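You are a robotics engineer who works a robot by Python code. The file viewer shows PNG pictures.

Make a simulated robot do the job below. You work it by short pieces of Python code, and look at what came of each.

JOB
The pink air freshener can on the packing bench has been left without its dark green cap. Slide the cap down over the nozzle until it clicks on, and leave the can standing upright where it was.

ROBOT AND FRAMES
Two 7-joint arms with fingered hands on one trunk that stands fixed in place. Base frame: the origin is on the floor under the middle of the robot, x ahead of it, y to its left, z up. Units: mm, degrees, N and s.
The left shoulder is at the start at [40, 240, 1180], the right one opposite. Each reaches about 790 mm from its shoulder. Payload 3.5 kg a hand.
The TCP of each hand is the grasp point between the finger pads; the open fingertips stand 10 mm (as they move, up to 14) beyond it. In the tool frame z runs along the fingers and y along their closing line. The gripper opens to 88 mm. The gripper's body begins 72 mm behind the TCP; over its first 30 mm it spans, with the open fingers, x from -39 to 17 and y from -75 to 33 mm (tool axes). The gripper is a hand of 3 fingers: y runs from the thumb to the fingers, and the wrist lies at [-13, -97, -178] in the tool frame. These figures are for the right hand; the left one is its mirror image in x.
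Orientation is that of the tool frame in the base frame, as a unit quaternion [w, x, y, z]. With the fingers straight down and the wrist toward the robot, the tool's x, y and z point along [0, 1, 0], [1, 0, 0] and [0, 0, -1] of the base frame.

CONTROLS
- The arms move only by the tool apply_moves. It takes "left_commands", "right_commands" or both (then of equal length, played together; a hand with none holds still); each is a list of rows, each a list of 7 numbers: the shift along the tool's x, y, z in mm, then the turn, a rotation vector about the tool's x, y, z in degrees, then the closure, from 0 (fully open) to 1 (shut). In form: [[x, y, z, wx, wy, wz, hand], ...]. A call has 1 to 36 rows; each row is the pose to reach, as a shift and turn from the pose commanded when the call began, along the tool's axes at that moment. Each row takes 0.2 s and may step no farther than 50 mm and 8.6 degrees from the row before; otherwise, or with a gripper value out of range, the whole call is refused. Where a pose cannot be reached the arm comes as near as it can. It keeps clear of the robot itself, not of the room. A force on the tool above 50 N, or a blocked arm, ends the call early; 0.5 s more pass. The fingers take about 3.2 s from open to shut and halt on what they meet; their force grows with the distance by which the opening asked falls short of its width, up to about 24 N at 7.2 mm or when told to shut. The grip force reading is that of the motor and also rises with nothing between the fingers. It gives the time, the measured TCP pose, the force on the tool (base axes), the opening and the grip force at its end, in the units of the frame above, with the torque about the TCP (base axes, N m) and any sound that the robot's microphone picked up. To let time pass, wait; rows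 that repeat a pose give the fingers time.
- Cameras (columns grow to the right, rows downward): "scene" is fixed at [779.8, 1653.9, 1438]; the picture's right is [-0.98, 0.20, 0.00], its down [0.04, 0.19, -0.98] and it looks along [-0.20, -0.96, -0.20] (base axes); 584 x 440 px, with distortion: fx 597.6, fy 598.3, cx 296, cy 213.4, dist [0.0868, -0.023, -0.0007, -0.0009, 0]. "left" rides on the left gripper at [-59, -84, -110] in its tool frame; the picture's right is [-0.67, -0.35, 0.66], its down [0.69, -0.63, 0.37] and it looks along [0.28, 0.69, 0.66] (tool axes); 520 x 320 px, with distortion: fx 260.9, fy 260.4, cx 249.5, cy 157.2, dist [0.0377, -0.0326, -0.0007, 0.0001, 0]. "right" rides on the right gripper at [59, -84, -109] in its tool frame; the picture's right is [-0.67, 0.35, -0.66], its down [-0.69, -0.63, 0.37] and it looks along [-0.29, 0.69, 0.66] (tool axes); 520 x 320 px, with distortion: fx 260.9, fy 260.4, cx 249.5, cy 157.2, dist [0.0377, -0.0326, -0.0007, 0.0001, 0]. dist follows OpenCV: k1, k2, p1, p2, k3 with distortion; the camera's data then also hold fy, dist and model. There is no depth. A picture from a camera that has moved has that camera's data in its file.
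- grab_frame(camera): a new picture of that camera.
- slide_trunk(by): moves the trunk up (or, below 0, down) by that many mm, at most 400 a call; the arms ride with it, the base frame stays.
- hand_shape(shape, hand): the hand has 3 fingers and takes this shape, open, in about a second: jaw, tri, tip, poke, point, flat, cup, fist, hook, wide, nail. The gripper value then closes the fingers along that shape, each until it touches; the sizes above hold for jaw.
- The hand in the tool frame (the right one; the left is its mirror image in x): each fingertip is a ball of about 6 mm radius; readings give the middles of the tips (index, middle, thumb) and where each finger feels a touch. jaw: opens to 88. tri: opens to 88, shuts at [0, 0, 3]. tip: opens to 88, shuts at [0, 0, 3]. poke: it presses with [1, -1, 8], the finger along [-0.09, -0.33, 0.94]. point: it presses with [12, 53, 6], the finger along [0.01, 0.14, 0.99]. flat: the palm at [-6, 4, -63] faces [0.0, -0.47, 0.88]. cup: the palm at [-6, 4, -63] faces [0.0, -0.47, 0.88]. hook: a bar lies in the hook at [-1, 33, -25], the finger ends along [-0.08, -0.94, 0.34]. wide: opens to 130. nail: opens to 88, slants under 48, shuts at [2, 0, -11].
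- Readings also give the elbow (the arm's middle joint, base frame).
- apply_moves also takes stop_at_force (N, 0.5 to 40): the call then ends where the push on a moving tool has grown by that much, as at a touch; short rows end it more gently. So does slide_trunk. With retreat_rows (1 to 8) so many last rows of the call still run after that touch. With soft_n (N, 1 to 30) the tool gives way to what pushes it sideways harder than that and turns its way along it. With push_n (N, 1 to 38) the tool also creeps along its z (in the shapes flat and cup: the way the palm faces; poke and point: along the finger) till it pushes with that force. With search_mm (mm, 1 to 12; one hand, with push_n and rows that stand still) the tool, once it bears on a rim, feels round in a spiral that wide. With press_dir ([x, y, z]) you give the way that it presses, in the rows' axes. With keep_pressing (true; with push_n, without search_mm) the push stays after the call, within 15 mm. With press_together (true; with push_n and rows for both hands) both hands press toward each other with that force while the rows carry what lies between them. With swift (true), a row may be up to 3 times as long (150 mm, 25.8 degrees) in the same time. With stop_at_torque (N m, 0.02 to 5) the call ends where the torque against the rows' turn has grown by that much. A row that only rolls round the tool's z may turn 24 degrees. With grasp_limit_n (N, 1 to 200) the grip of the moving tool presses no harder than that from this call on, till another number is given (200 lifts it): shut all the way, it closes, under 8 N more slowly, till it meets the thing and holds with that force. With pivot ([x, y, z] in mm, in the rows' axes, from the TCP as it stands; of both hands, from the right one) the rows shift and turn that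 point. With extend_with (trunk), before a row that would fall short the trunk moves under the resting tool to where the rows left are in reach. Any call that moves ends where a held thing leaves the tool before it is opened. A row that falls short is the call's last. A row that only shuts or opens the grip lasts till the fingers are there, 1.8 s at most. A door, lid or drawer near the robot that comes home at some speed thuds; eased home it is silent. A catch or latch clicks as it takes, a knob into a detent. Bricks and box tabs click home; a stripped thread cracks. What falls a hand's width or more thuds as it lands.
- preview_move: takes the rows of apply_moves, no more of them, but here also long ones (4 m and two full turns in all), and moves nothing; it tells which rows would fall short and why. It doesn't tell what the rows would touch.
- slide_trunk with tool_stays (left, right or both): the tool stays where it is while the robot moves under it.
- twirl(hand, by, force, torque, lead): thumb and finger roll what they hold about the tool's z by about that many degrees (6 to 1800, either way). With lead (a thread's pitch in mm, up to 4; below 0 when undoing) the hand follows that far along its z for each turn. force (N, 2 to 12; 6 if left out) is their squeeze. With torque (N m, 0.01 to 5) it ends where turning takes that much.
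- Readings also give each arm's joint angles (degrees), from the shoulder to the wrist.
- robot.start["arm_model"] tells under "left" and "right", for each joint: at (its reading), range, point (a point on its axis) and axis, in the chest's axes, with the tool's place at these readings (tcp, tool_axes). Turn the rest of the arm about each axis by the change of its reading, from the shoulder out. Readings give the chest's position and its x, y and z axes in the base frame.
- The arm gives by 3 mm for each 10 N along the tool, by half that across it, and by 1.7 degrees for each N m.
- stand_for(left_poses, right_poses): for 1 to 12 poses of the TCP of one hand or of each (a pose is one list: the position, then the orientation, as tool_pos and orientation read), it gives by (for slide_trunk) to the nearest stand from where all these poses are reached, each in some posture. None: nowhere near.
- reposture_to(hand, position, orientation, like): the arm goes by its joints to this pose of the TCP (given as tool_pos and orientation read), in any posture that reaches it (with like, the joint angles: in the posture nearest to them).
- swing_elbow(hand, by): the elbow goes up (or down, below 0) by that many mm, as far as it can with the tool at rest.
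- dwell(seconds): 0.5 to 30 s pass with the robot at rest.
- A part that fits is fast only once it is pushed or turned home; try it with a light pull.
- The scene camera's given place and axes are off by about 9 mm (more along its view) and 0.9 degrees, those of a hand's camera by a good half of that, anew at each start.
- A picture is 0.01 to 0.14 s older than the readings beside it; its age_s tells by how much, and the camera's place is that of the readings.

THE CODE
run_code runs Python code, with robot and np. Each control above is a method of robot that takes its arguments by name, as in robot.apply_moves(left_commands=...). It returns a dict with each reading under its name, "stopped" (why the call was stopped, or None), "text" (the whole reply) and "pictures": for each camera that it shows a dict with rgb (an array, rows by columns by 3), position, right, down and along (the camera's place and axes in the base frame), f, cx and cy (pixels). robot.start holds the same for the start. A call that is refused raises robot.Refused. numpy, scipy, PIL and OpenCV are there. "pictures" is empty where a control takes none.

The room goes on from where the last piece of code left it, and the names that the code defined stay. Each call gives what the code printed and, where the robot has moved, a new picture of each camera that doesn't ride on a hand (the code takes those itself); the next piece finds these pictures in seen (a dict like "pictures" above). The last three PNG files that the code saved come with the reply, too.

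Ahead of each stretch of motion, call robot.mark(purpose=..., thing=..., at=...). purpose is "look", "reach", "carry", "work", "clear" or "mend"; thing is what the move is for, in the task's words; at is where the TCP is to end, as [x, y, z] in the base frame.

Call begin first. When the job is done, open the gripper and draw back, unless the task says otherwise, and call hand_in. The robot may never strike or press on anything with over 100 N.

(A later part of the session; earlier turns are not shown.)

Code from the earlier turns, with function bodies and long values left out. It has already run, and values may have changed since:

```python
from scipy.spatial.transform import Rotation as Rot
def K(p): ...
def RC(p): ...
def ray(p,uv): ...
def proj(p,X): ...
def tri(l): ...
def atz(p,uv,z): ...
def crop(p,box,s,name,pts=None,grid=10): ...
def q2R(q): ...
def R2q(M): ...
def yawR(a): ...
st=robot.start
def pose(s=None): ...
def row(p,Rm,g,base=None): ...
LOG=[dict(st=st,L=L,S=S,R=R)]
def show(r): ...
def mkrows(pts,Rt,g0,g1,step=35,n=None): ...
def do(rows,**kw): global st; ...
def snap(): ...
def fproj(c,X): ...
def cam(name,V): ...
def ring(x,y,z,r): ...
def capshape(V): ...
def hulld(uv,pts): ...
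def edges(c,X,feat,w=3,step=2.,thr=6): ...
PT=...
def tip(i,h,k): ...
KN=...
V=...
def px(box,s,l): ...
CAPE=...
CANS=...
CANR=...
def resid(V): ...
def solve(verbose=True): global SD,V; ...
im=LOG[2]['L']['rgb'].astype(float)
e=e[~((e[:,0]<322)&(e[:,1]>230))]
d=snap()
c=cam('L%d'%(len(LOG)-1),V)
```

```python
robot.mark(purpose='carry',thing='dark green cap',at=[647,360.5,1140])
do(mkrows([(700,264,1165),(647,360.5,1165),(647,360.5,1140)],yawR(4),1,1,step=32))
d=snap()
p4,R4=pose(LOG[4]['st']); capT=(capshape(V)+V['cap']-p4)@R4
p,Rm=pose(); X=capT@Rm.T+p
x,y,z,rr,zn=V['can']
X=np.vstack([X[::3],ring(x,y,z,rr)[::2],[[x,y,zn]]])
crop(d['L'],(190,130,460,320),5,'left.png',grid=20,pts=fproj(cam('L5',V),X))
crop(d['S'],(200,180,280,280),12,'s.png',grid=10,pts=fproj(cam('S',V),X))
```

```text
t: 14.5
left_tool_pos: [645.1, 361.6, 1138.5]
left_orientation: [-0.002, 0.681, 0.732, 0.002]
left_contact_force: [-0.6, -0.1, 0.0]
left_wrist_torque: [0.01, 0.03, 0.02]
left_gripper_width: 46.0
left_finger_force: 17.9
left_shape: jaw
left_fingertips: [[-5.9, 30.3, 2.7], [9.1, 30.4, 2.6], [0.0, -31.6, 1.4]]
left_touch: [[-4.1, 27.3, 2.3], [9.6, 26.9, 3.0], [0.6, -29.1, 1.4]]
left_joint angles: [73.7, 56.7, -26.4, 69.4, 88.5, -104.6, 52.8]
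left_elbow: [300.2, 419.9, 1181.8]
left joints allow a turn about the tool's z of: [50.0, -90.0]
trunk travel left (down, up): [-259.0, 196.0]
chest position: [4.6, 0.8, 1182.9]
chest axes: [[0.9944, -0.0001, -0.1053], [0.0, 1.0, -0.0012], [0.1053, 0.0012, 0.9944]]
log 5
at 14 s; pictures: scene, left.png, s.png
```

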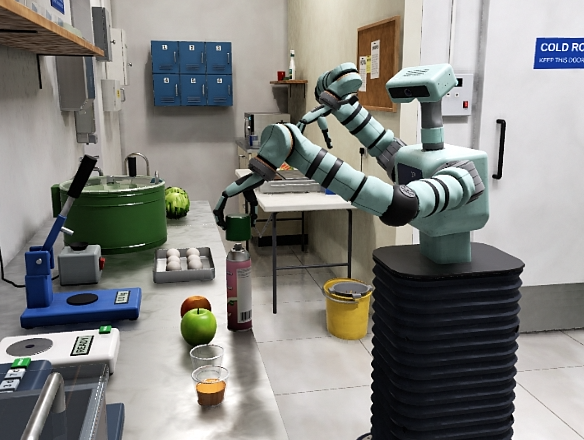

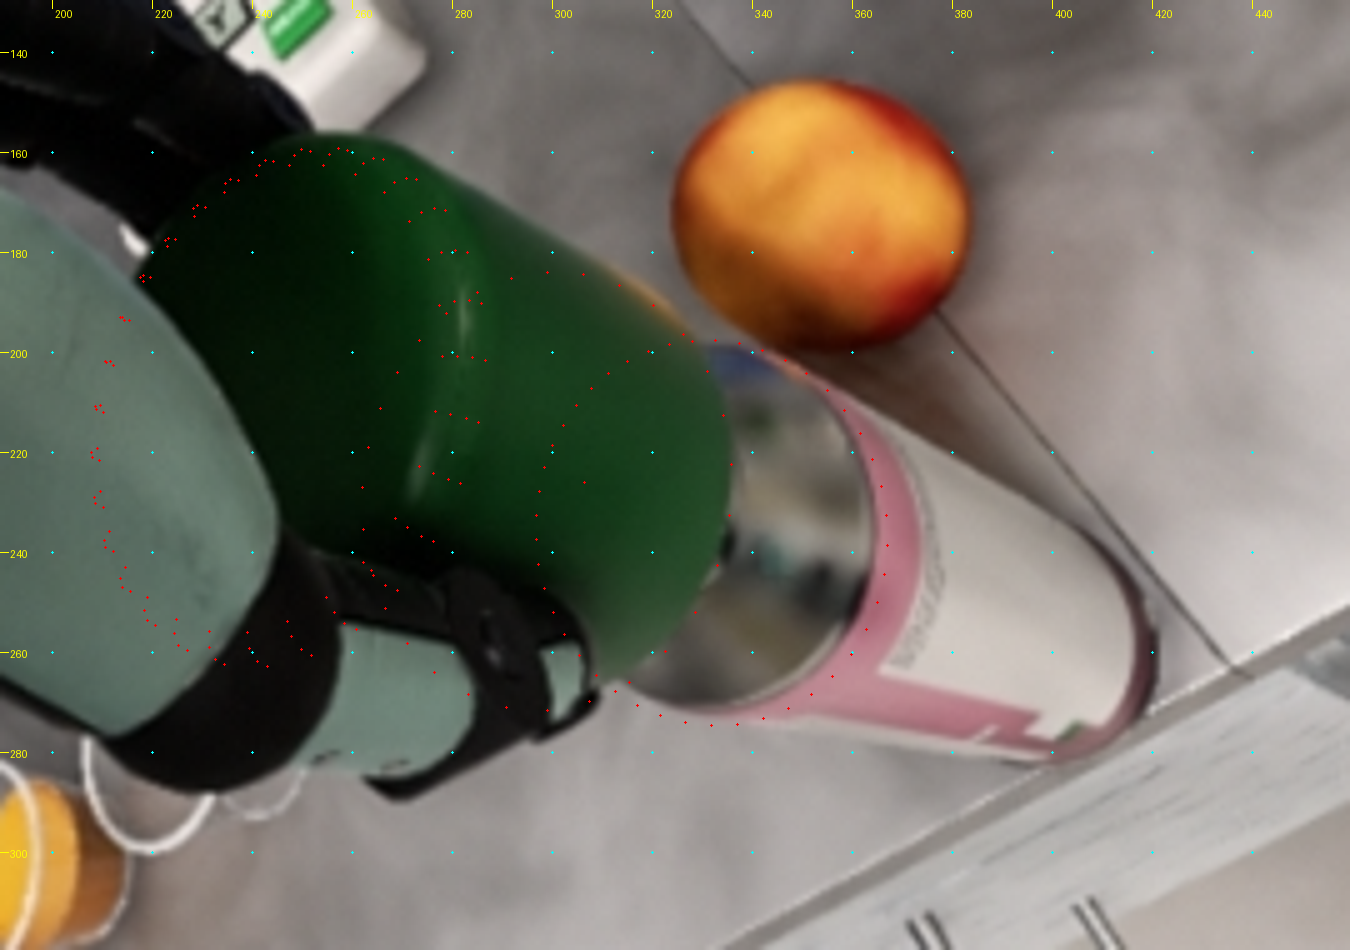

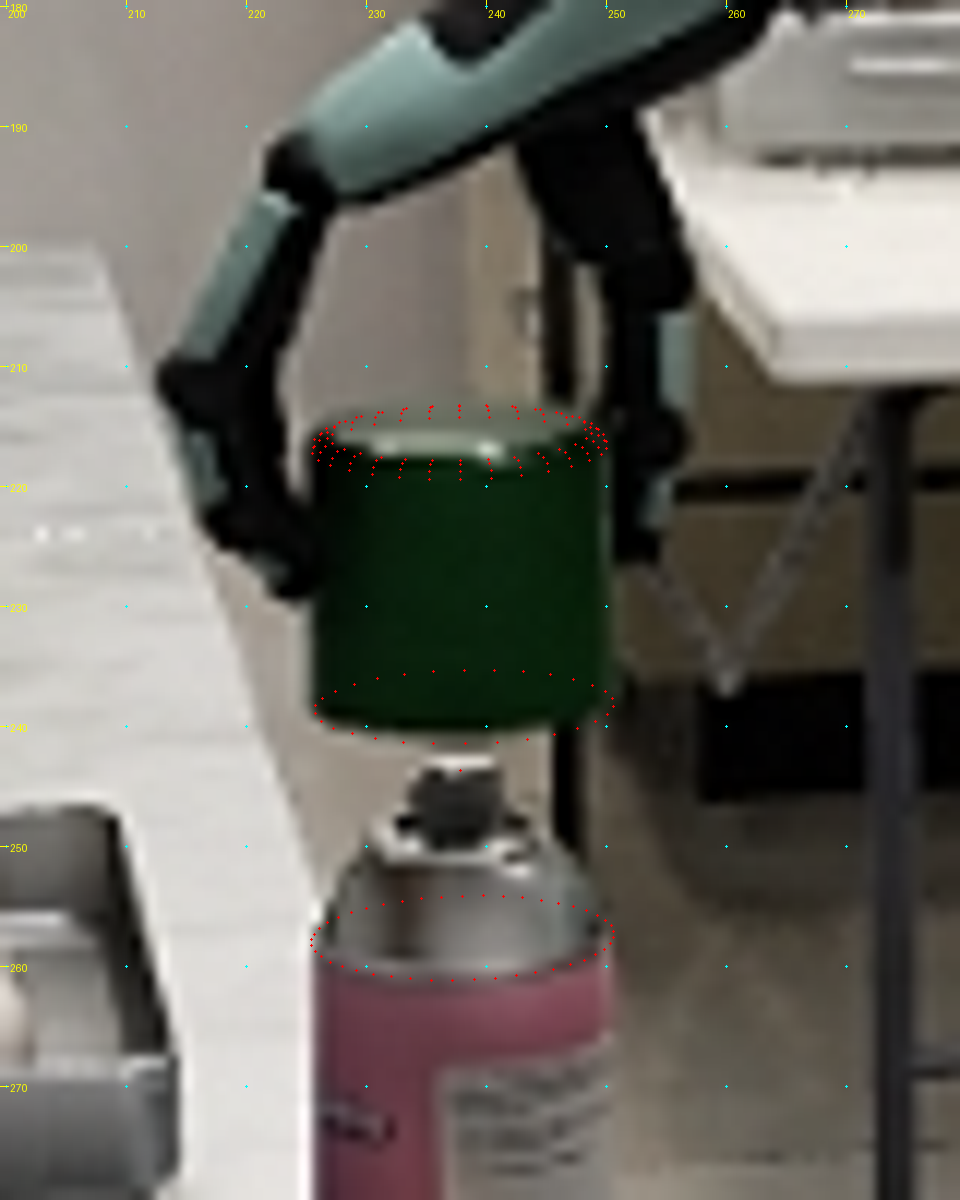

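```python
for i,d in enumerate(LOG):
    p,Rm=pose(d['st']); M=Rm.T@RC(d['L'])
    if i==0:M0=M
    print(i,(Rm.T@(d['L']['position']-p)).round(1),Rot.from_matrix(M@M0.T).as_rotvec(degrees=True).round(2),d['L']['position'])
crop(LOG[5]['L'],(295,175,435,295),10,'a.png')
g=dict(LOG[5]['L']);g['rgb']=(255*(g['rgb']/255.)**.5).astype(np.uint8)
crop(g,(200,140,345,280),9,'b.png')
crop(LOG[5]['L'],(0,0,520,320),3,'c.png',grid=20,pts=fproj(cam('L5',V),[V['p'+k] for k in PT]))
```

```text
0 [ -56.9  -83.7 -110.3] [0. 0. 0.] [ 241.   342.1 1406.9]
1 [ -59.   -84.4 -109.9] [-0.04  0.03 -0.13] [ 516.2  212.8 1282.7]
2 [ -56.8  -83.1 -111.1] [ 0.1   0.   -0.02] [ 620.9  200.6 1094.9]
3 [ -56.5  -84.1 -108.6] [-0.02  0.06 -0.05] [ 620.4  200.8 1040.3]
4 [ -56.4  -84.2 -108.4] [-0.09 -0.01 -0.05] [ 620.3  201.  1040.3]
5 [ -58.7  -82.9 -111.4] [-0.06  0.13  0.03] [ 566.7  296.4 1249.5]
at 14 s; pictures: a.png, b.png, c.png
```

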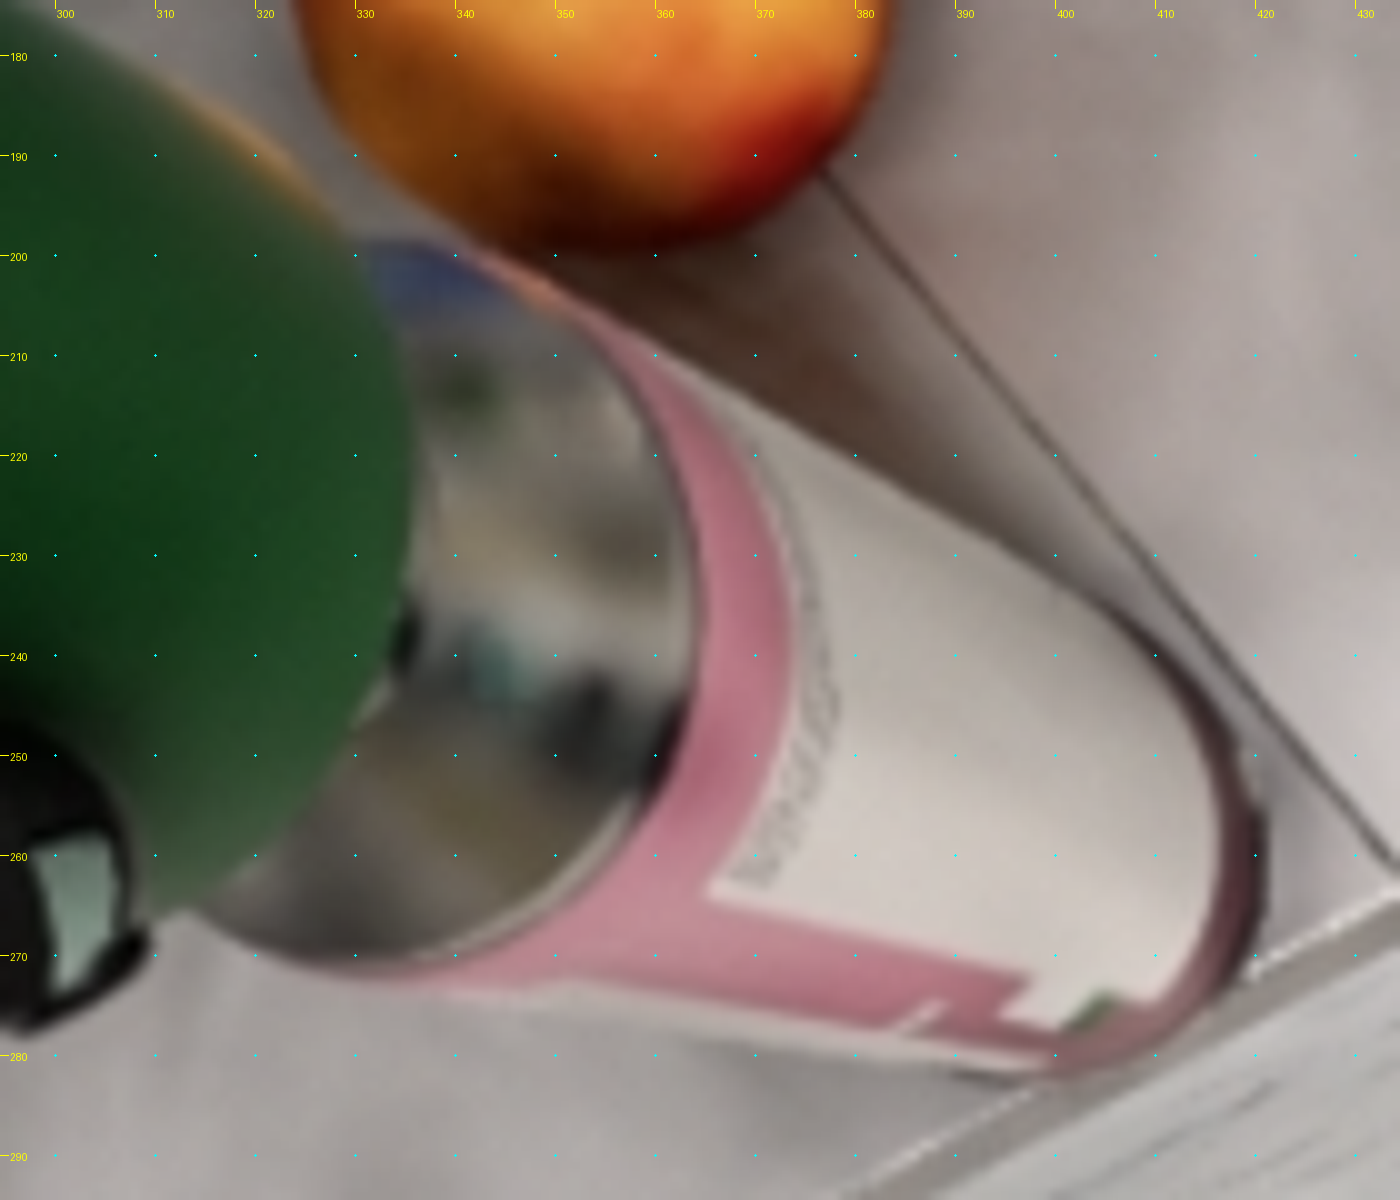

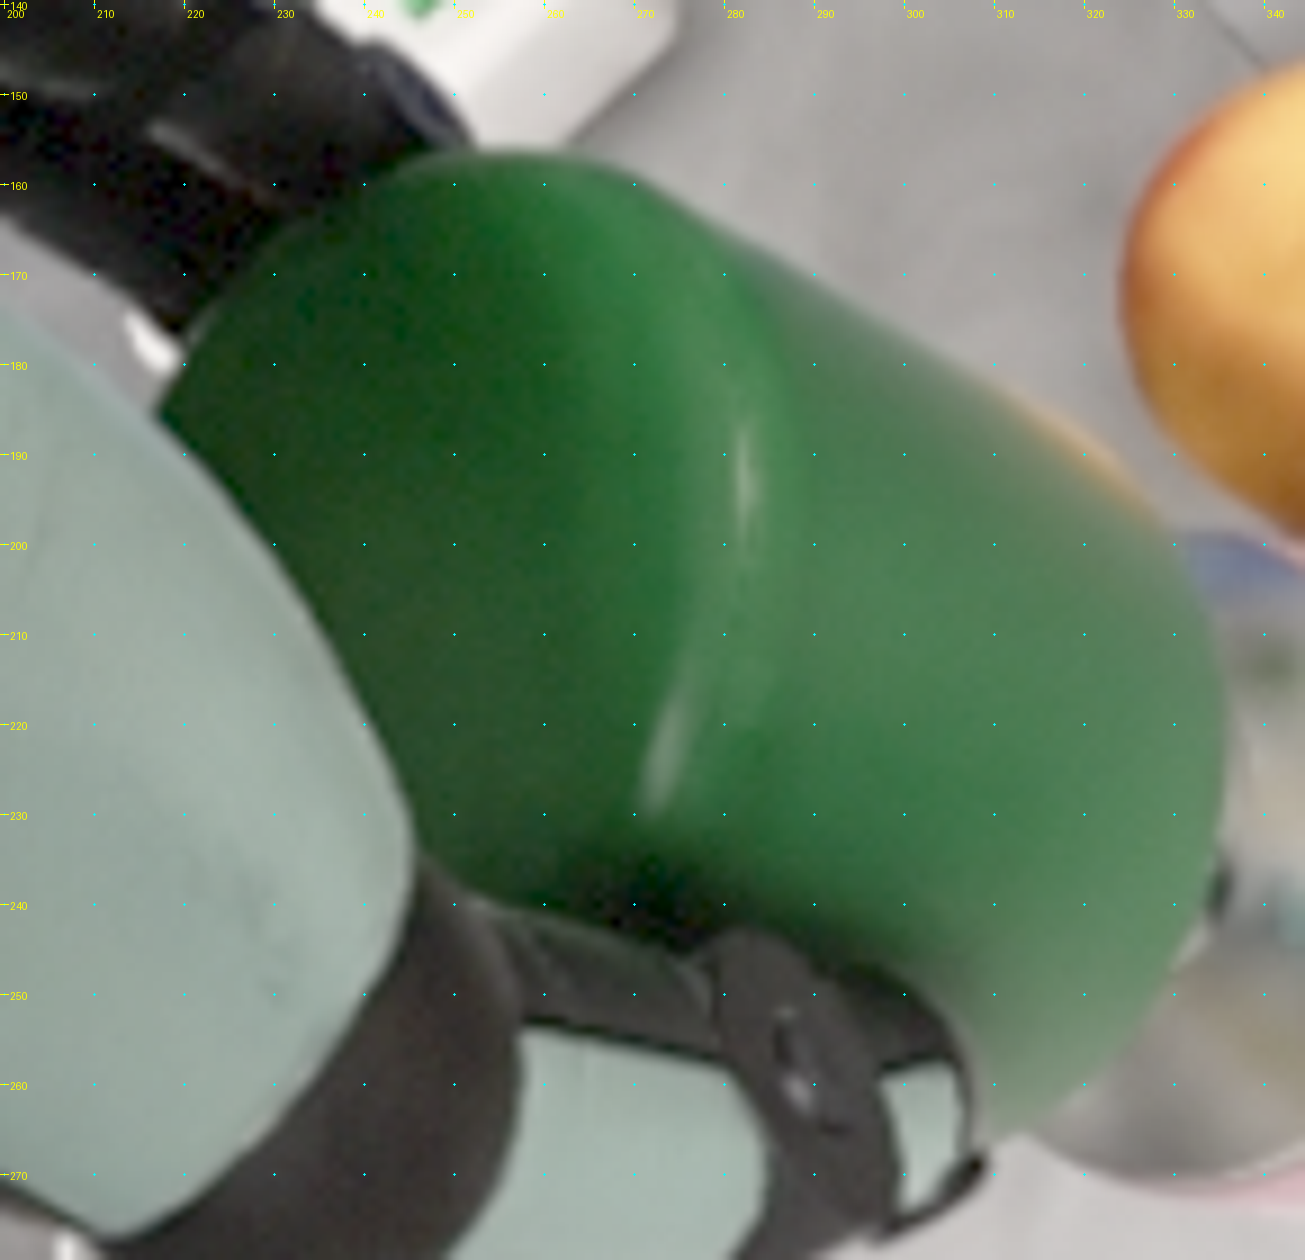

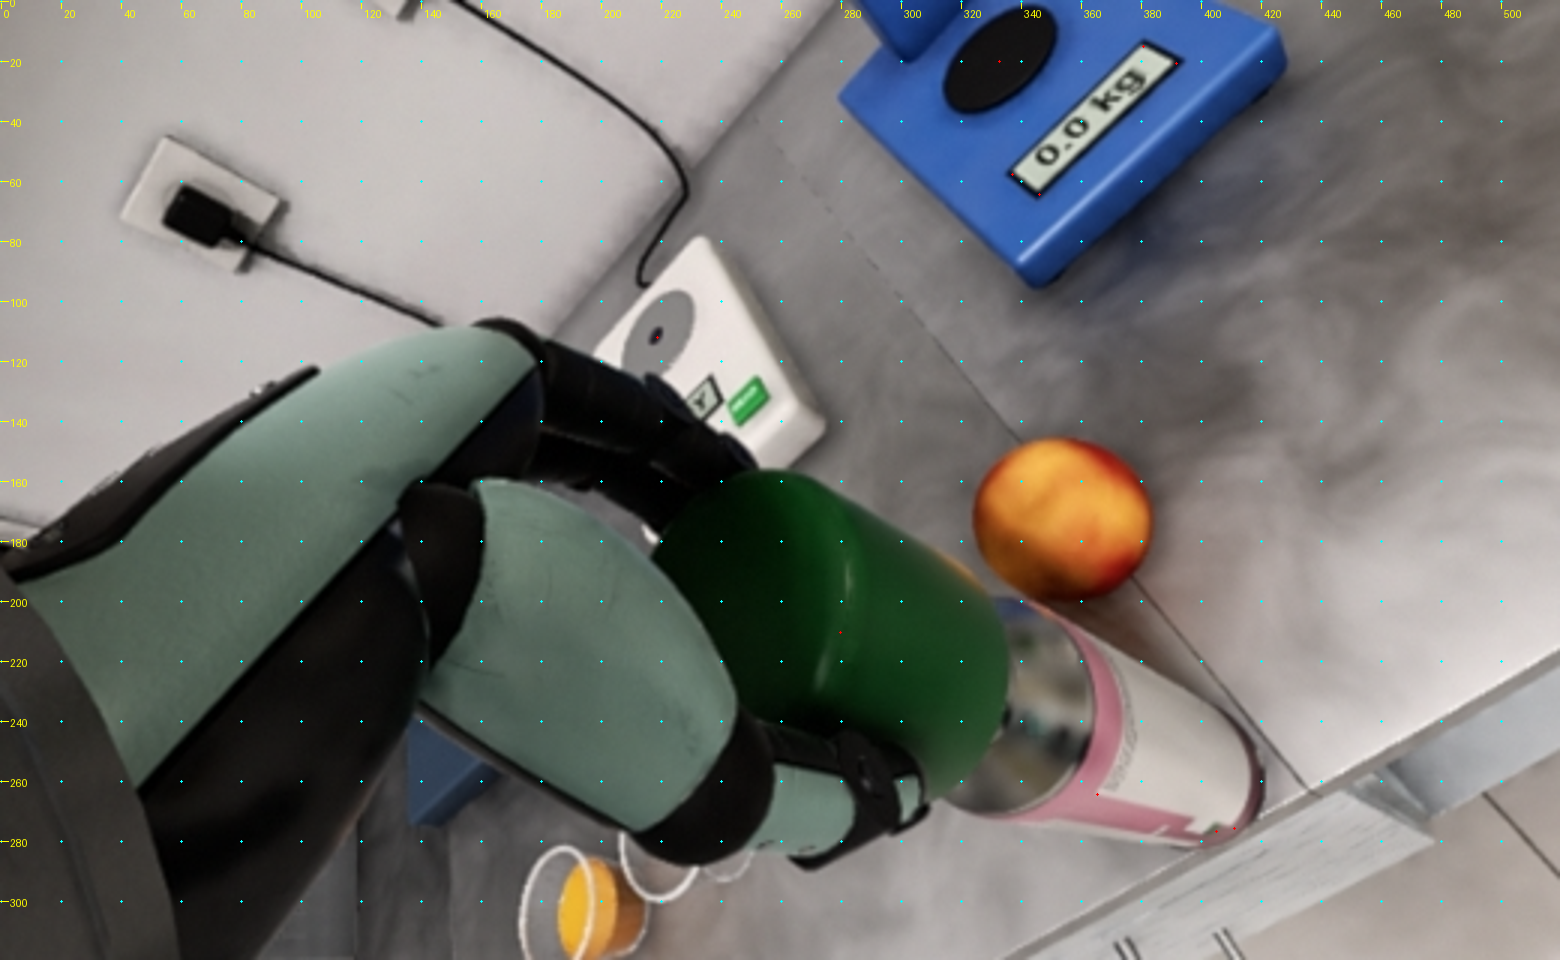

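```python
V['nL5']=np.zeros(6);V['held']=np.array([646,361.5,1106.,0,0]);V['rim']=np.array([26.8])
a=lambda l:px((295,175),10,l)
PT['lt']['L5']=a([(704,895)])[0];PT['gm']['L5']=a([(1095,1012)])[0];PT['lb']['L5']=a([(1158,1003)])[0]
for k,uv in zip(['A','B','C','D','dot'],px((0,0),3,[(1011,173),(1038,194),(1176,62),(1144,44),(655,335)])):PT[k]['L5']=uv
CANS['L5']=a([(520,268),(600,316),(700,373),(800,429),(900,485),(1000,543),(400,987),(470,995),(970,1064)])
RIM=dict(CANR);CANR={}
RIM['L5']=a([(570,316),(630,378),(675,460),(701,550),(706,640),(690,735),(650,820),(590,885),(520,932),(440,960),(370,965),(290,957),(230,933),(410,240)])
HE={'L5':px((200,140),9,[(180,355),(260,240),(400,166),(520,147),(620,167),(720,227),(850,300),(980,375),(1100,447),(1180,545),(1215,635),(1228,730),(1218,850),(1180,955),(1125,1045),(1060,1108)]),
'S':px((200,180),12,[(311,640),(312,700),(350,724),(420,733),(480,734),(530,731),(611,600),(612,640),(310,470)])}
def heldX(V,k='held'):
    h=V[k];return capshape(V)@Rot.from_rotvec([h[3],h[4],0],degrees=True).as_matrix().T+h[:3]
def ex(V,g):
    r={};x,y,z,rr,zn=V['can']
    for n,e in RIM.items(): r['rim'+n]=hulld(fproj(g(n),ring(x,y,z,V['rim'][0])),e)/.5
    for n,e in HE.items(): r['held'+n]=hulld(fproj(g(n),heldX(V)),e)/(.5 if n!='S' else .3)
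    r['tilt']=V['held'][3:]/1.
    return r
EXTRA=[ex];solve()
print('offset can-cap',V['can'][:3]-V['held'][:3])
o=LOG[5]['S']['rgb'].astype(int)
print(o[234,222:254].sum(1));print(o[264,222:254,0]-o[264,222:254,1]);print(o[275,222:254].sum(1))
```

```text
cL [-2.09 -2.14  2.46 -0.19 -0.06  0.29] +- [2.16 1.42 1.42 0.11 0.11 0.13]
cR [ 0.73  3.85 -7.49 -0.75  0.37  0.17] +- [2.29 2.83 1.96 0.21 0.2  0.23]
cS [-3.72  3.62 15.14 -0.53  0.08 -0.01] +- [3.93 3.84 4.53 0.16 0.16 0.12]
cap [700.13 264.76 898.04] +- [1.33 2.33 1.51]
capdim [27.39 51.46 26.79  2.79] +- [0.18 0.67 0.19 0.88]
can [ 646.09  360.91 1058.96   27.62 1091.95] +- [1.24 2.31 1.36 0.14 1.63]
held [ 644.99  361.41 1105.59    0.47    0.2 ] +- [1.23 2.32 1.3  0.53 0.64]
rim [26.7] +- [0.18]
{'prior': 1.05, 'noise': 0.53, 'pdisc': 0.6, 'pA': 0.42, 'pB': 0.6, 'pC': 0.44, 'pD': 0.69, 'pdot': 0.46, 'pgm': 0.26, 'plt': 0.57, 'plb': 0.37, 'pstem': 0.46, 'tips': 0.3, 'capL1': 0.33, 'capL0': 0.38, 'capR0': 0.54, 'capS': 0.44, 'capL2': 0.4, 'cansS': 0.23, 'cansL0': 0.6, 'cansL1': 0.88, 'cansR0': 0.96, 'cansL5': 0.7, 'nozS': 0.28, 'nozL0': 0.12, 'rimS': 0.63, 'rimL0': 0.35, 'rimL1': 0.5, 'rimL5': 0.43, 'heldL5': 0.72, 'heldS': 0.32, 'tilt': 0.36}
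offset can-cap [  1.10233794  -0.49504798 -46.63551641]
[478 475 497 375  89  42  42  41  48  49  53  54  55  54  56  57  59  54  54  56  57  52  50  51  52  50  52  51  96 165 199 151]
[ 2  3  4 11 23 33 39 41 41 42 42 42 42 44 44 45 46 47 48 49 50 51 51 53 53 52 50 48 38 21 11  8]
[662 663 668 726 287 179 200 193 186 175 217 241 237 221 268 329 266 259 272 239 224 230 241 295 356 372 342 359 391 385 382 366]
at 14 s; pictures: none, as the robot has not moved
```

```python
RT=yawR(4)
def rel(d,g): return [float(v) for v in RT.T@np.array(d,float)]+[0,0,0,g]
robot.mark(purpose='carry',thing='dark green cap',at=[647,360,1093])
rows=[rel([.6*min(1,z/15),-.5*min(1,z/15),-z],1) for z in [4,9,14,19,24,29,33,36.5,39.5,42,44,45.5,47,48]]
do(rows,stop_at_force=3)
d=snap()
crop(d['L'],(190,130,460,320),5,'left.png',grid=20)
crop(d['S'],(195,205,285,340),9,'s.png',grid=10)
print(d['L']['position']-LOG[5]['L']['position'])
```

```text
t: 17.6
left_tool_pos: [646.1, 360.7, 1097.7]
left_orientation: [-0.001, 0.682, 0.732, 0.002]
left_contact_force: [1.0, -0.6, 0.9]
left_wrist_torque: [0.0, -0.01, 0.0]
left_gripper_width: 46.6
left_finger_force: 17.7
left_shape: jaw
left_fingertips: [[-5.9, 30.3, 2.7], [9.1, 30.4, 2.6], [1.3, -32.0, 2.4]]
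left_touch: [[-3.5, 28.1, 3.7], [9.3, 25.6, 3.0], [1.5, -29.3, 2.2]]
left_joint angles: [68.3, 56.3, -26.4, 72.0, 85.0, -99.2, 51.8]
left_elbow: [292.2, 426.4, 1158.2]
left joints allow a turn about the tool's z of: [60.0, -90.0]
trunk travel left (down, up): [-259.0, 195.0]
chest position: [4.2, 0.7, 1182.9]
chest axes: [[0.9945, -0.0001, -0.105], [0.0, 1.0, -0.0011], [0.105, 0.0011, 0.9945]]
stopped in row 13 (left hand): the force on the tool changed by as much as was asked; the commanded pose now lies on the row's line, as far along as the tool got
log 6
[ -0.2   0.7 -43.6]
at 18 s; pictures: scene, left.png, s.png
```

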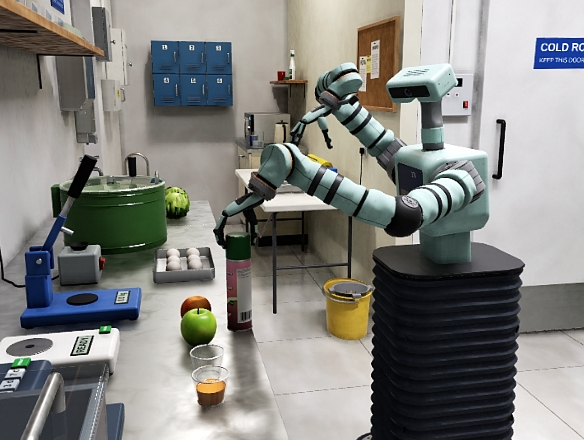

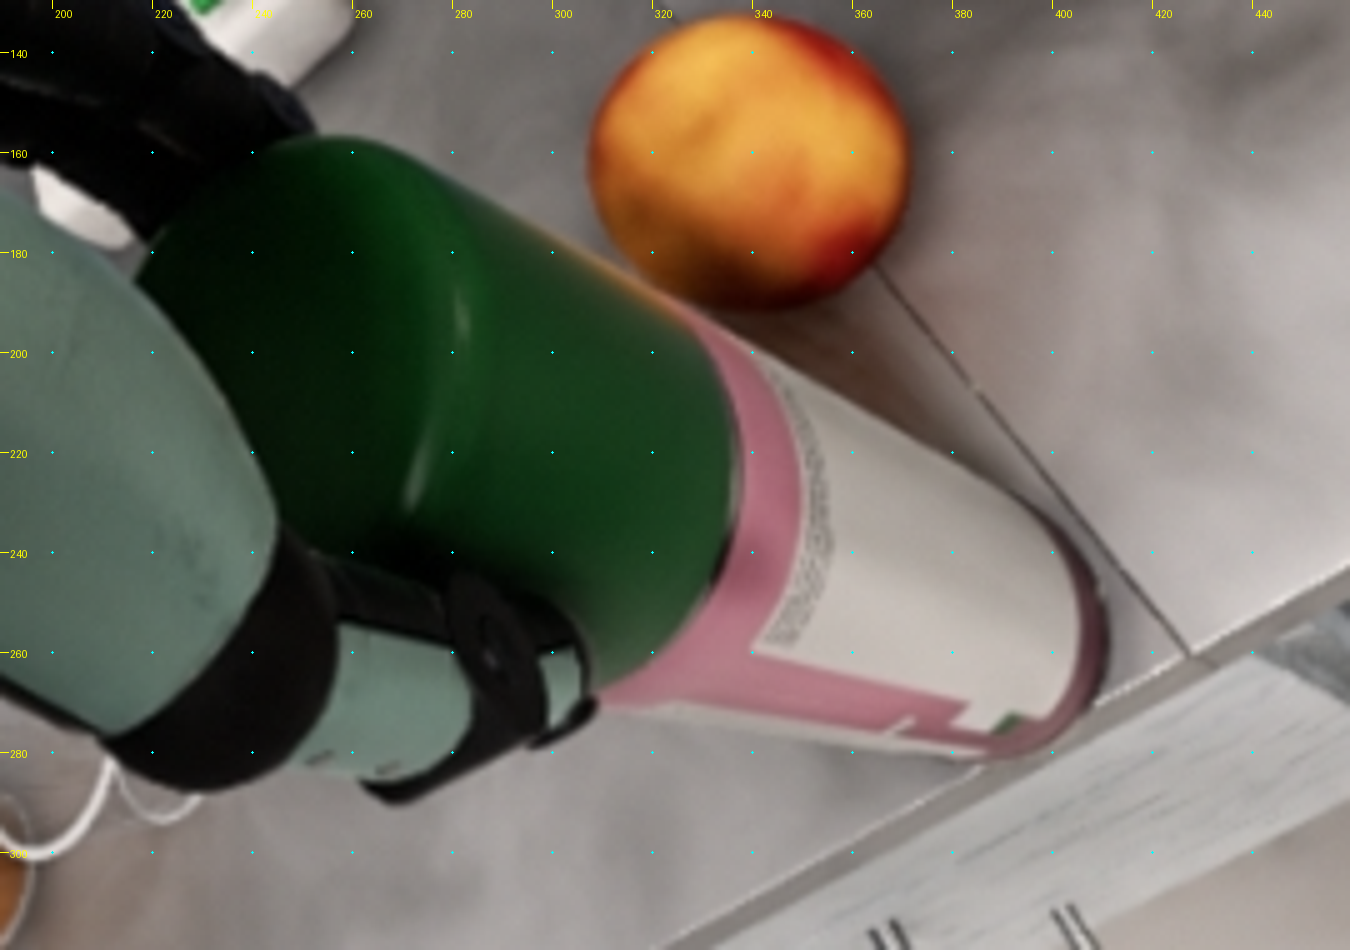

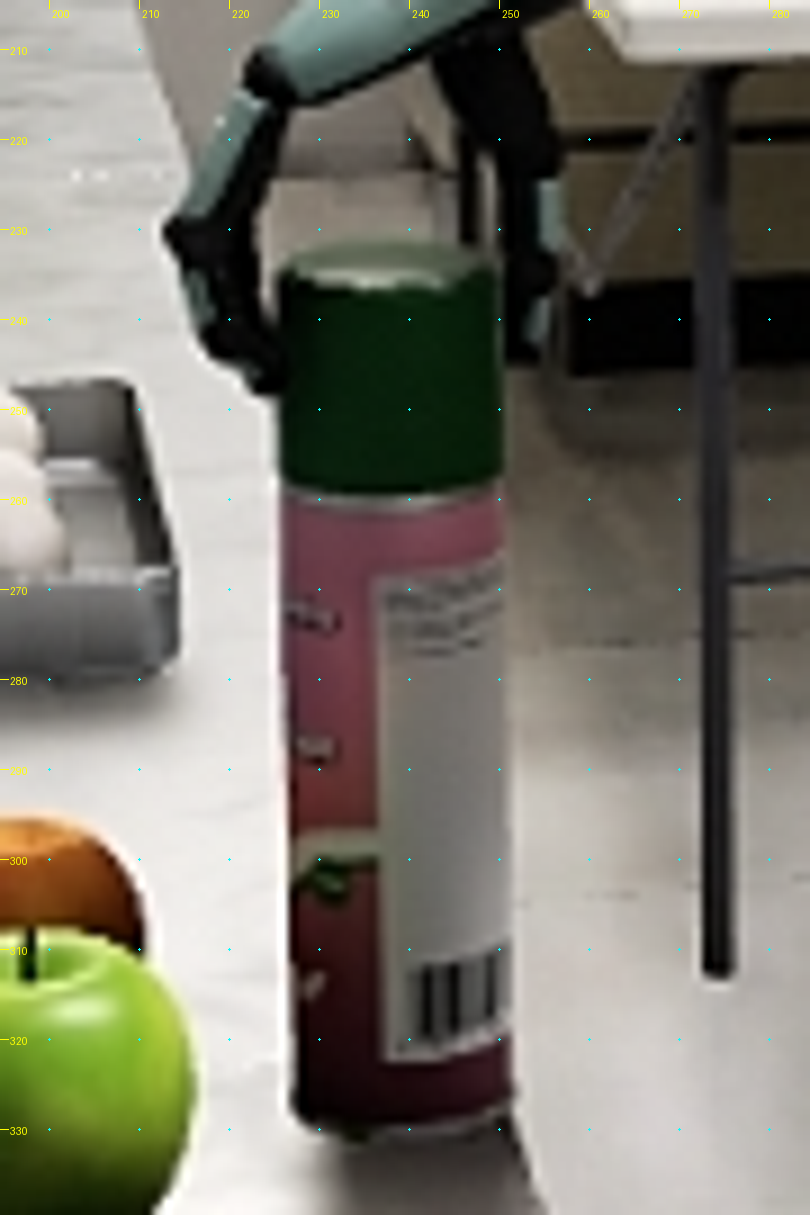

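```python
robot.mark(purpose='work',thing='dark green cap',at=[646.5,360.5,1091])
rows=[rel([0,0,-z],1) for z in [1,2,3,4,5,6,7,8,9,10,10]]
do(rows,stop_at_force=28,grasp_limit_n=24)
d=snap()
crop(d['L'],(190,130,460,320),5,'left.png',grid=20)
crop(d['S'],(195,205,285,340),9,'s.png',grid=10)
print(d['L']['position']-LOG[5]['L']['position'])
```

```text
t: 20.1
left_tool_pos: [645.9, 360.9, 1094.8]
left_orientation: [0.002, 0.682, 0.732, 0.004]
left_contact_force: [-0.1, 0.9, 16.4]
left_wrist_torque: [0.01, -0.04, 0.0]
left_gripper_width: 44.2
left_finger_force: 23.9
left_shape: jaw
left_fingertips: [[-5.7, 30.3, 2.6], [9.1, 30.4, 2.6], [0.0, -32.5, 2.9]]
left_touch: [[-5.4, 28.1, 2.3], [8.8, 26.8, 3.1], [0.9, -28.3, 2.4]]
left_joint angles: [67.8, 56.1, -26.4, 71.8, 84.2, -98.2, 51.4]
left_elbow: [293.0, 430.2, 1151.3]
left joints allow a turn about the tool's z of: [60.0, -90.0]
trunk travel left (down, up): [-259.0, 195.0]
chest position: [1.2, 1.4, 1183.0]
chest axes: [[0.9947, 0.0, -0.1027], [0.0, 1.0, -0.0003], [0.1027, 0.0003, 0.9947]]
heard: snap
log 7
[ -0.9   0.2 -45.6]
at 20 s; pictures: scene, left.png, s.png
```

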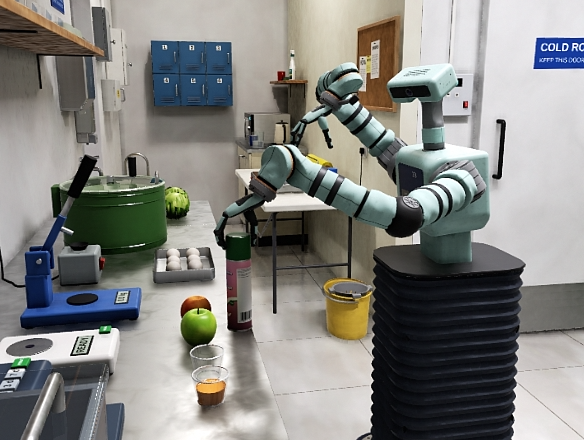

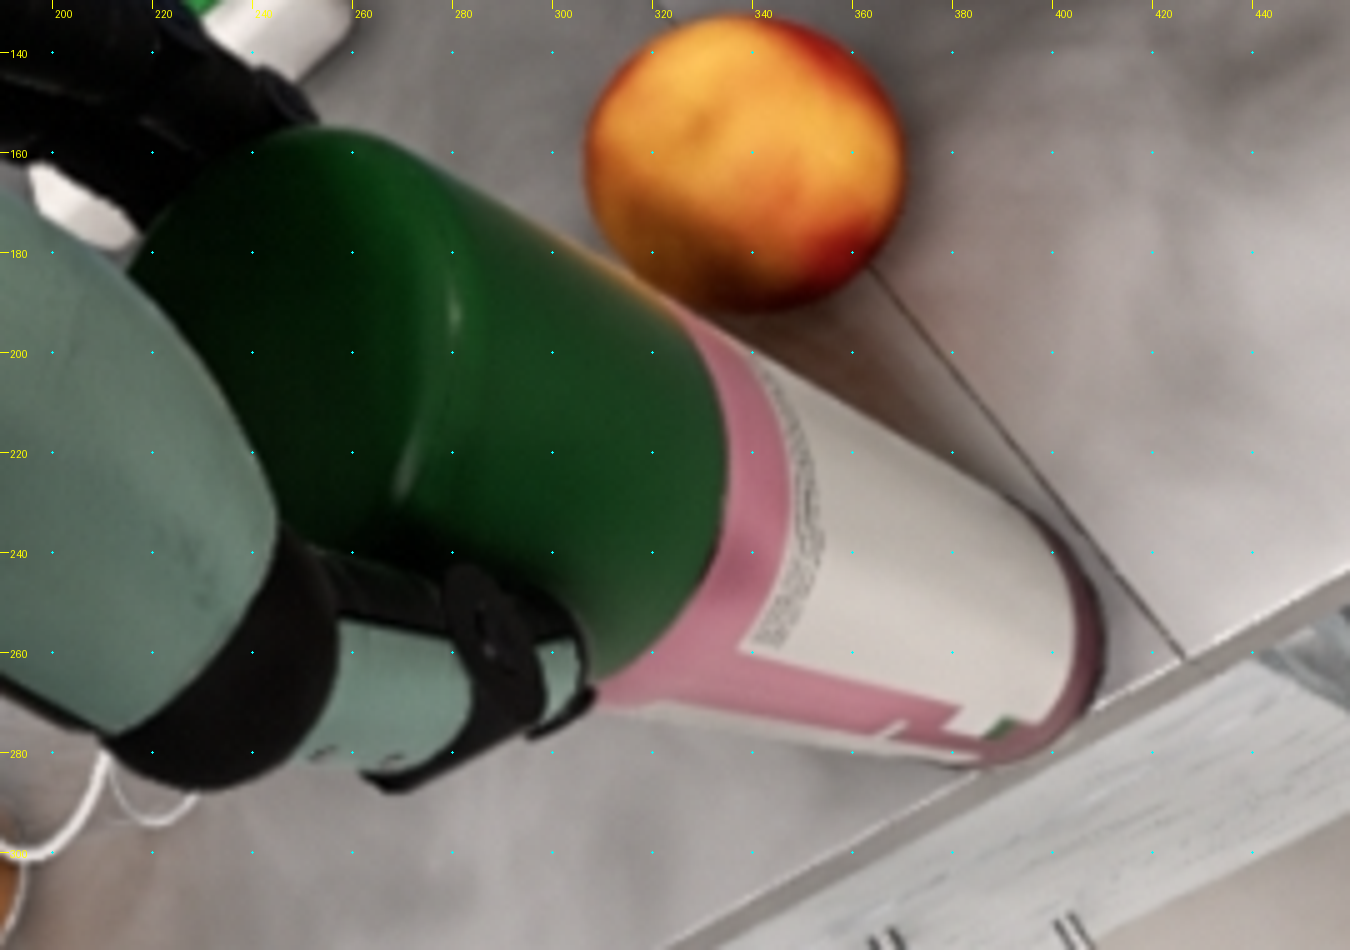

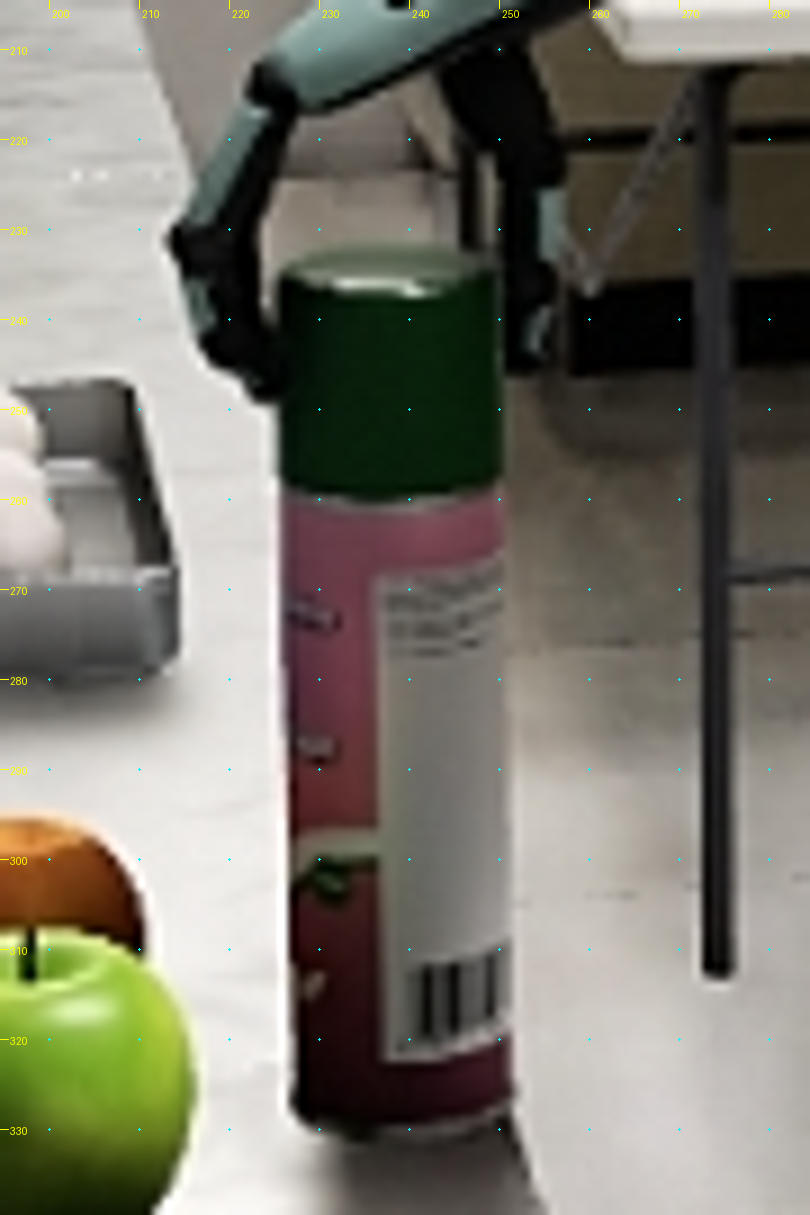

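```python
robot.mark(purpose='work',thing='dark green cap',at=[646.5,360.5,1098.5])
rows=[rel([0,0,z],1) for z in [2.5,5,7.5,9.5,11,11,11,11]]
do(rows)
d=snap()
crop(d['L'],(190,130,460,320),5,'left.png',grid=20)
crop(d['S'],(195,205,285,340),9,'s.png',grid=10)
print(d['L']['position']-LOG[5]['L']['position'])
```

```text
t: 21.8
left_tool_pos: [647.6, 361.8, 1097.0]
left_orientation: [-0.001, 0.681, 0.732, 0.002]
left_contact_force: [0.4, -0.7, -2.3]
left_mean force: [-0.07, 0.06, -1.8]
left_wrist_torque: [-0.02, 0.02, 0.02]
left_gripper_width: 44.2
left_finger_force: 23.6
left_shape: jaw
left_fingertips: [[-6.5, 29.3, 2.3], [9.1, 30.4, 2.6], [-0.9, -32.4, 2.3]]
left_touch: [[-5.1, 26.1, 3.4], [7.4, 27.3, 3.4], [-1.5, -29.3, 2.8]]
left_joint angles: [68.3, 56.3, -26.5, 72.0, 85.0, -99.4, 52.0]
left_elbow: [290.7, 427.0, 1158.1]
left joints allow a turn about the tool's z of: [60.0, -90.0]
trunk travel left (down, up): [-259.0, 195.0]
chest position: [6.0, 1.5, 1182.8]
chest axes: [[0.9944, -0.0001, -0.1054], [0.0, 1.0, -0.0014], [0.1054, 0.0014, 0.9944]]
log 8
[  1.2  -0.4 -43.3]
at 22 s; pictures: scene, left.png, s.png
```

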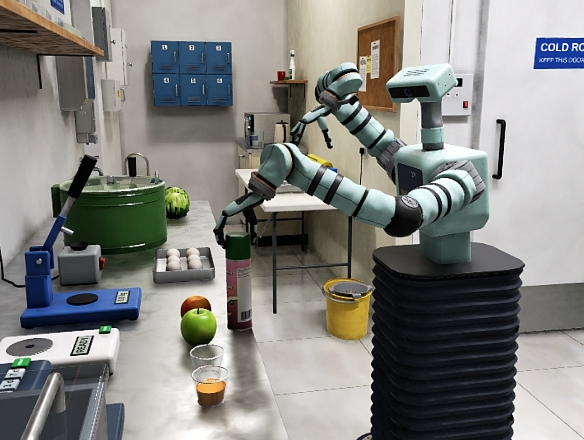

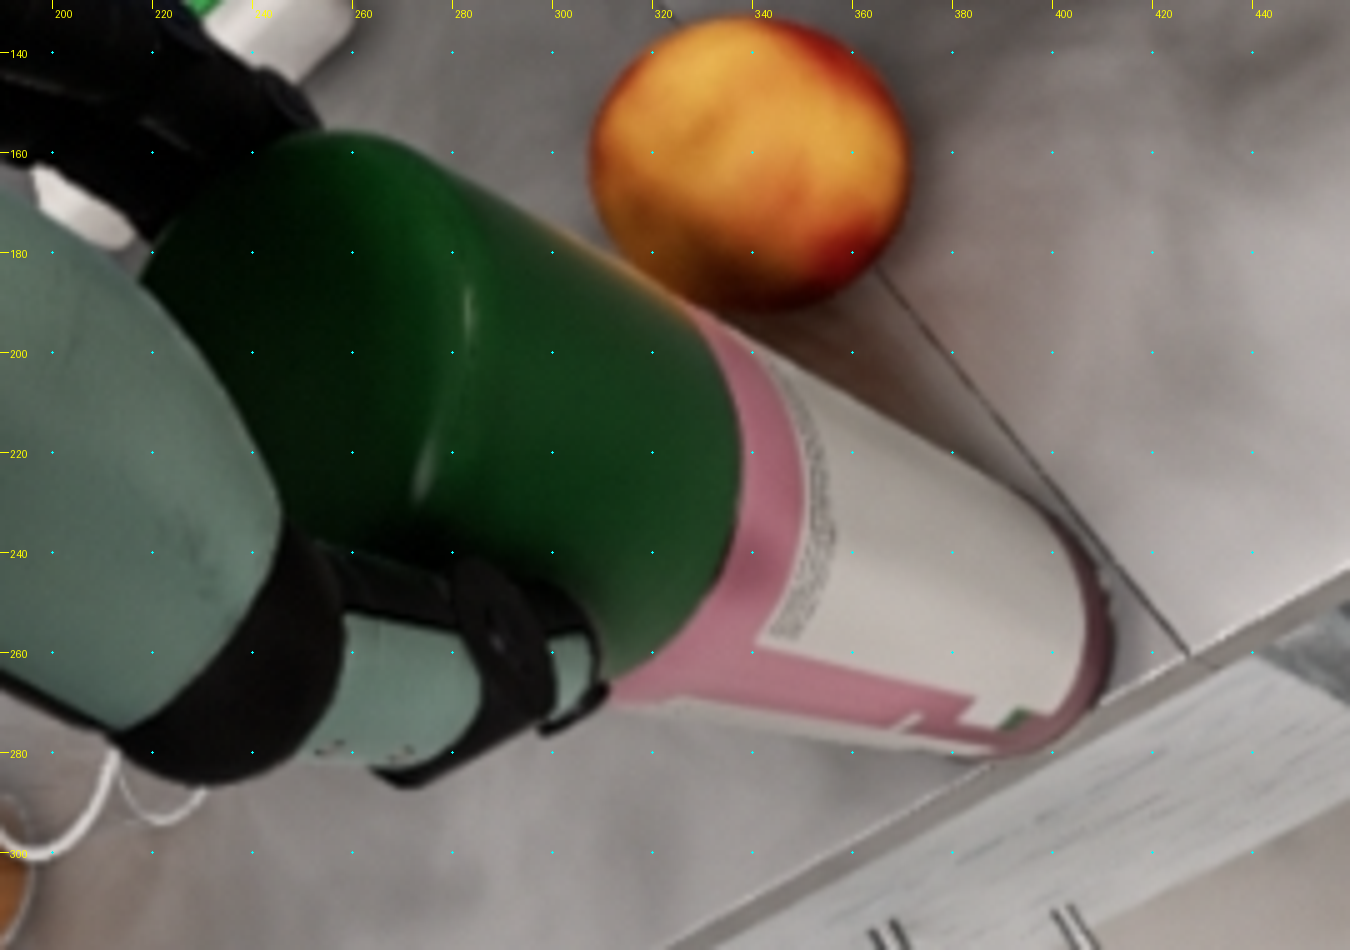

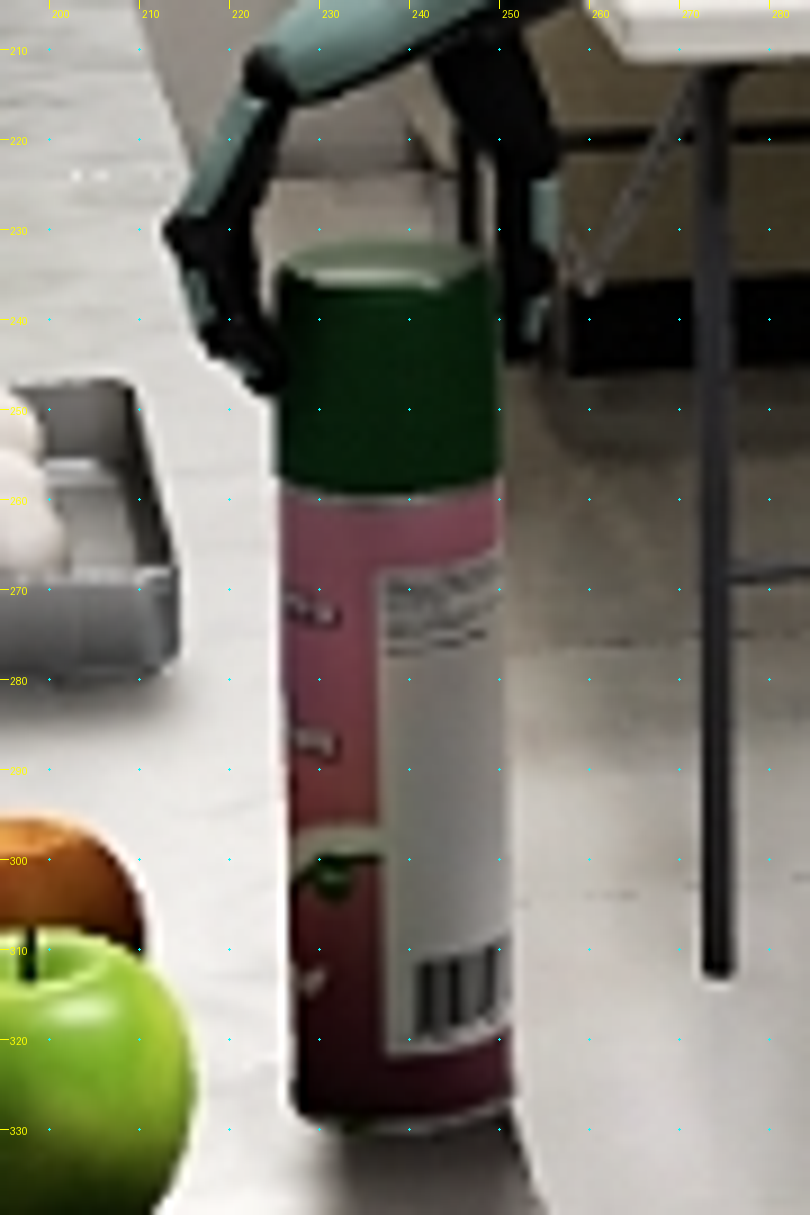

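```python
robot.mark(purpose='carry',thing='pink air freshener can',at=[646.5,361,1094.5])
do([rel([0,0,-z],1) for z in [1.2,2.2,3]])
if st['left_contact_force'][2]>-1:
    robot.mark(purpose='clear',thing='dark green cap',at=[646.5,361,1094.5])
    do([rel([0,0,0],.15)])
d=snap()
crop(d['S'],(195,205,285,340),9,'s.png',grid=10)
```

```text
t: 23.1
left_tool_pos: [646.5, 360.9, 1095.4]
left_orientation: [-0.001, 0.681, 0.732, 0.002]
left_contact_force: [-0.8, -1.0, 1.7]
left_wrist_torque: [-0.03, 0.02, 0.02]
left_gripper_width: 44.2
left_finger_force: 23.5
left_shape: jaw
left_fingertips: [[-6.5, 29.3, 2.3], [9.1, 30.4, 2.6], [-0.9, -32.4, 2.3]]
left_touch: [[-5.5, 27.6, 3.7], [8.2, 26.0, 3.3], [-1.0, -29.1, 2.9]]
left_joint angles: [68.3, 56.2, -26.5, 71.8, 84.8, -99.1, 51.7]
left_elbow: [291.9, 427.6, 1159.1]
left joints allow a turn about the tool's z of: [60.0, -90.0]
trunk travel left (down, up): [-259.0, 195.0]
chest position: [4.4, 1.5, 1183.5]
chest axes: [[0.9945, -0.0001, -0.1047], [0.0, 1.0, -0.0011], [0.1047, 0.0011, 0.9945]]
t: 25.2
left_tool_pos: [646.6, 360.7, 1095.0]
left_orientation: [-0.002, 0.681, 0.732, 0.003]
left_contact_force: [1.2, 0.6, -0.3]
left_mean force: [-0.14, -0.32, 0.71]
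left_wrist_torque: [0.0, 0.01, 0.05]
left_gripper_width: 74.9
left_finger_force: 0.0
left_shape: jaw
left_fingertips: [[-4.3, 43.3, 3.4], [9.1, 42.9, 2.8], [0.0, -44.0, 2.4]]
left_joint angles: [68.2, 56.2, -26.5, 72.0, 84.8, -99.1, 51.9]
left_elbow: [291.9, 427.6, 1159.1]
left joints allow a turn about the tool's z of: [60.0, -90.0]
trunk travel left (down, up): [-259.0, 195.0]
chest position: [4.9, 1.7, 1183.5]
chest axes: [[0.9945, -0.0001, -0.1052], [0.0, 1.0, -0.0013], [0.1052, 0.0013, 0.9945]]
log 9
at 25 s; pictures: scene, s.png
```

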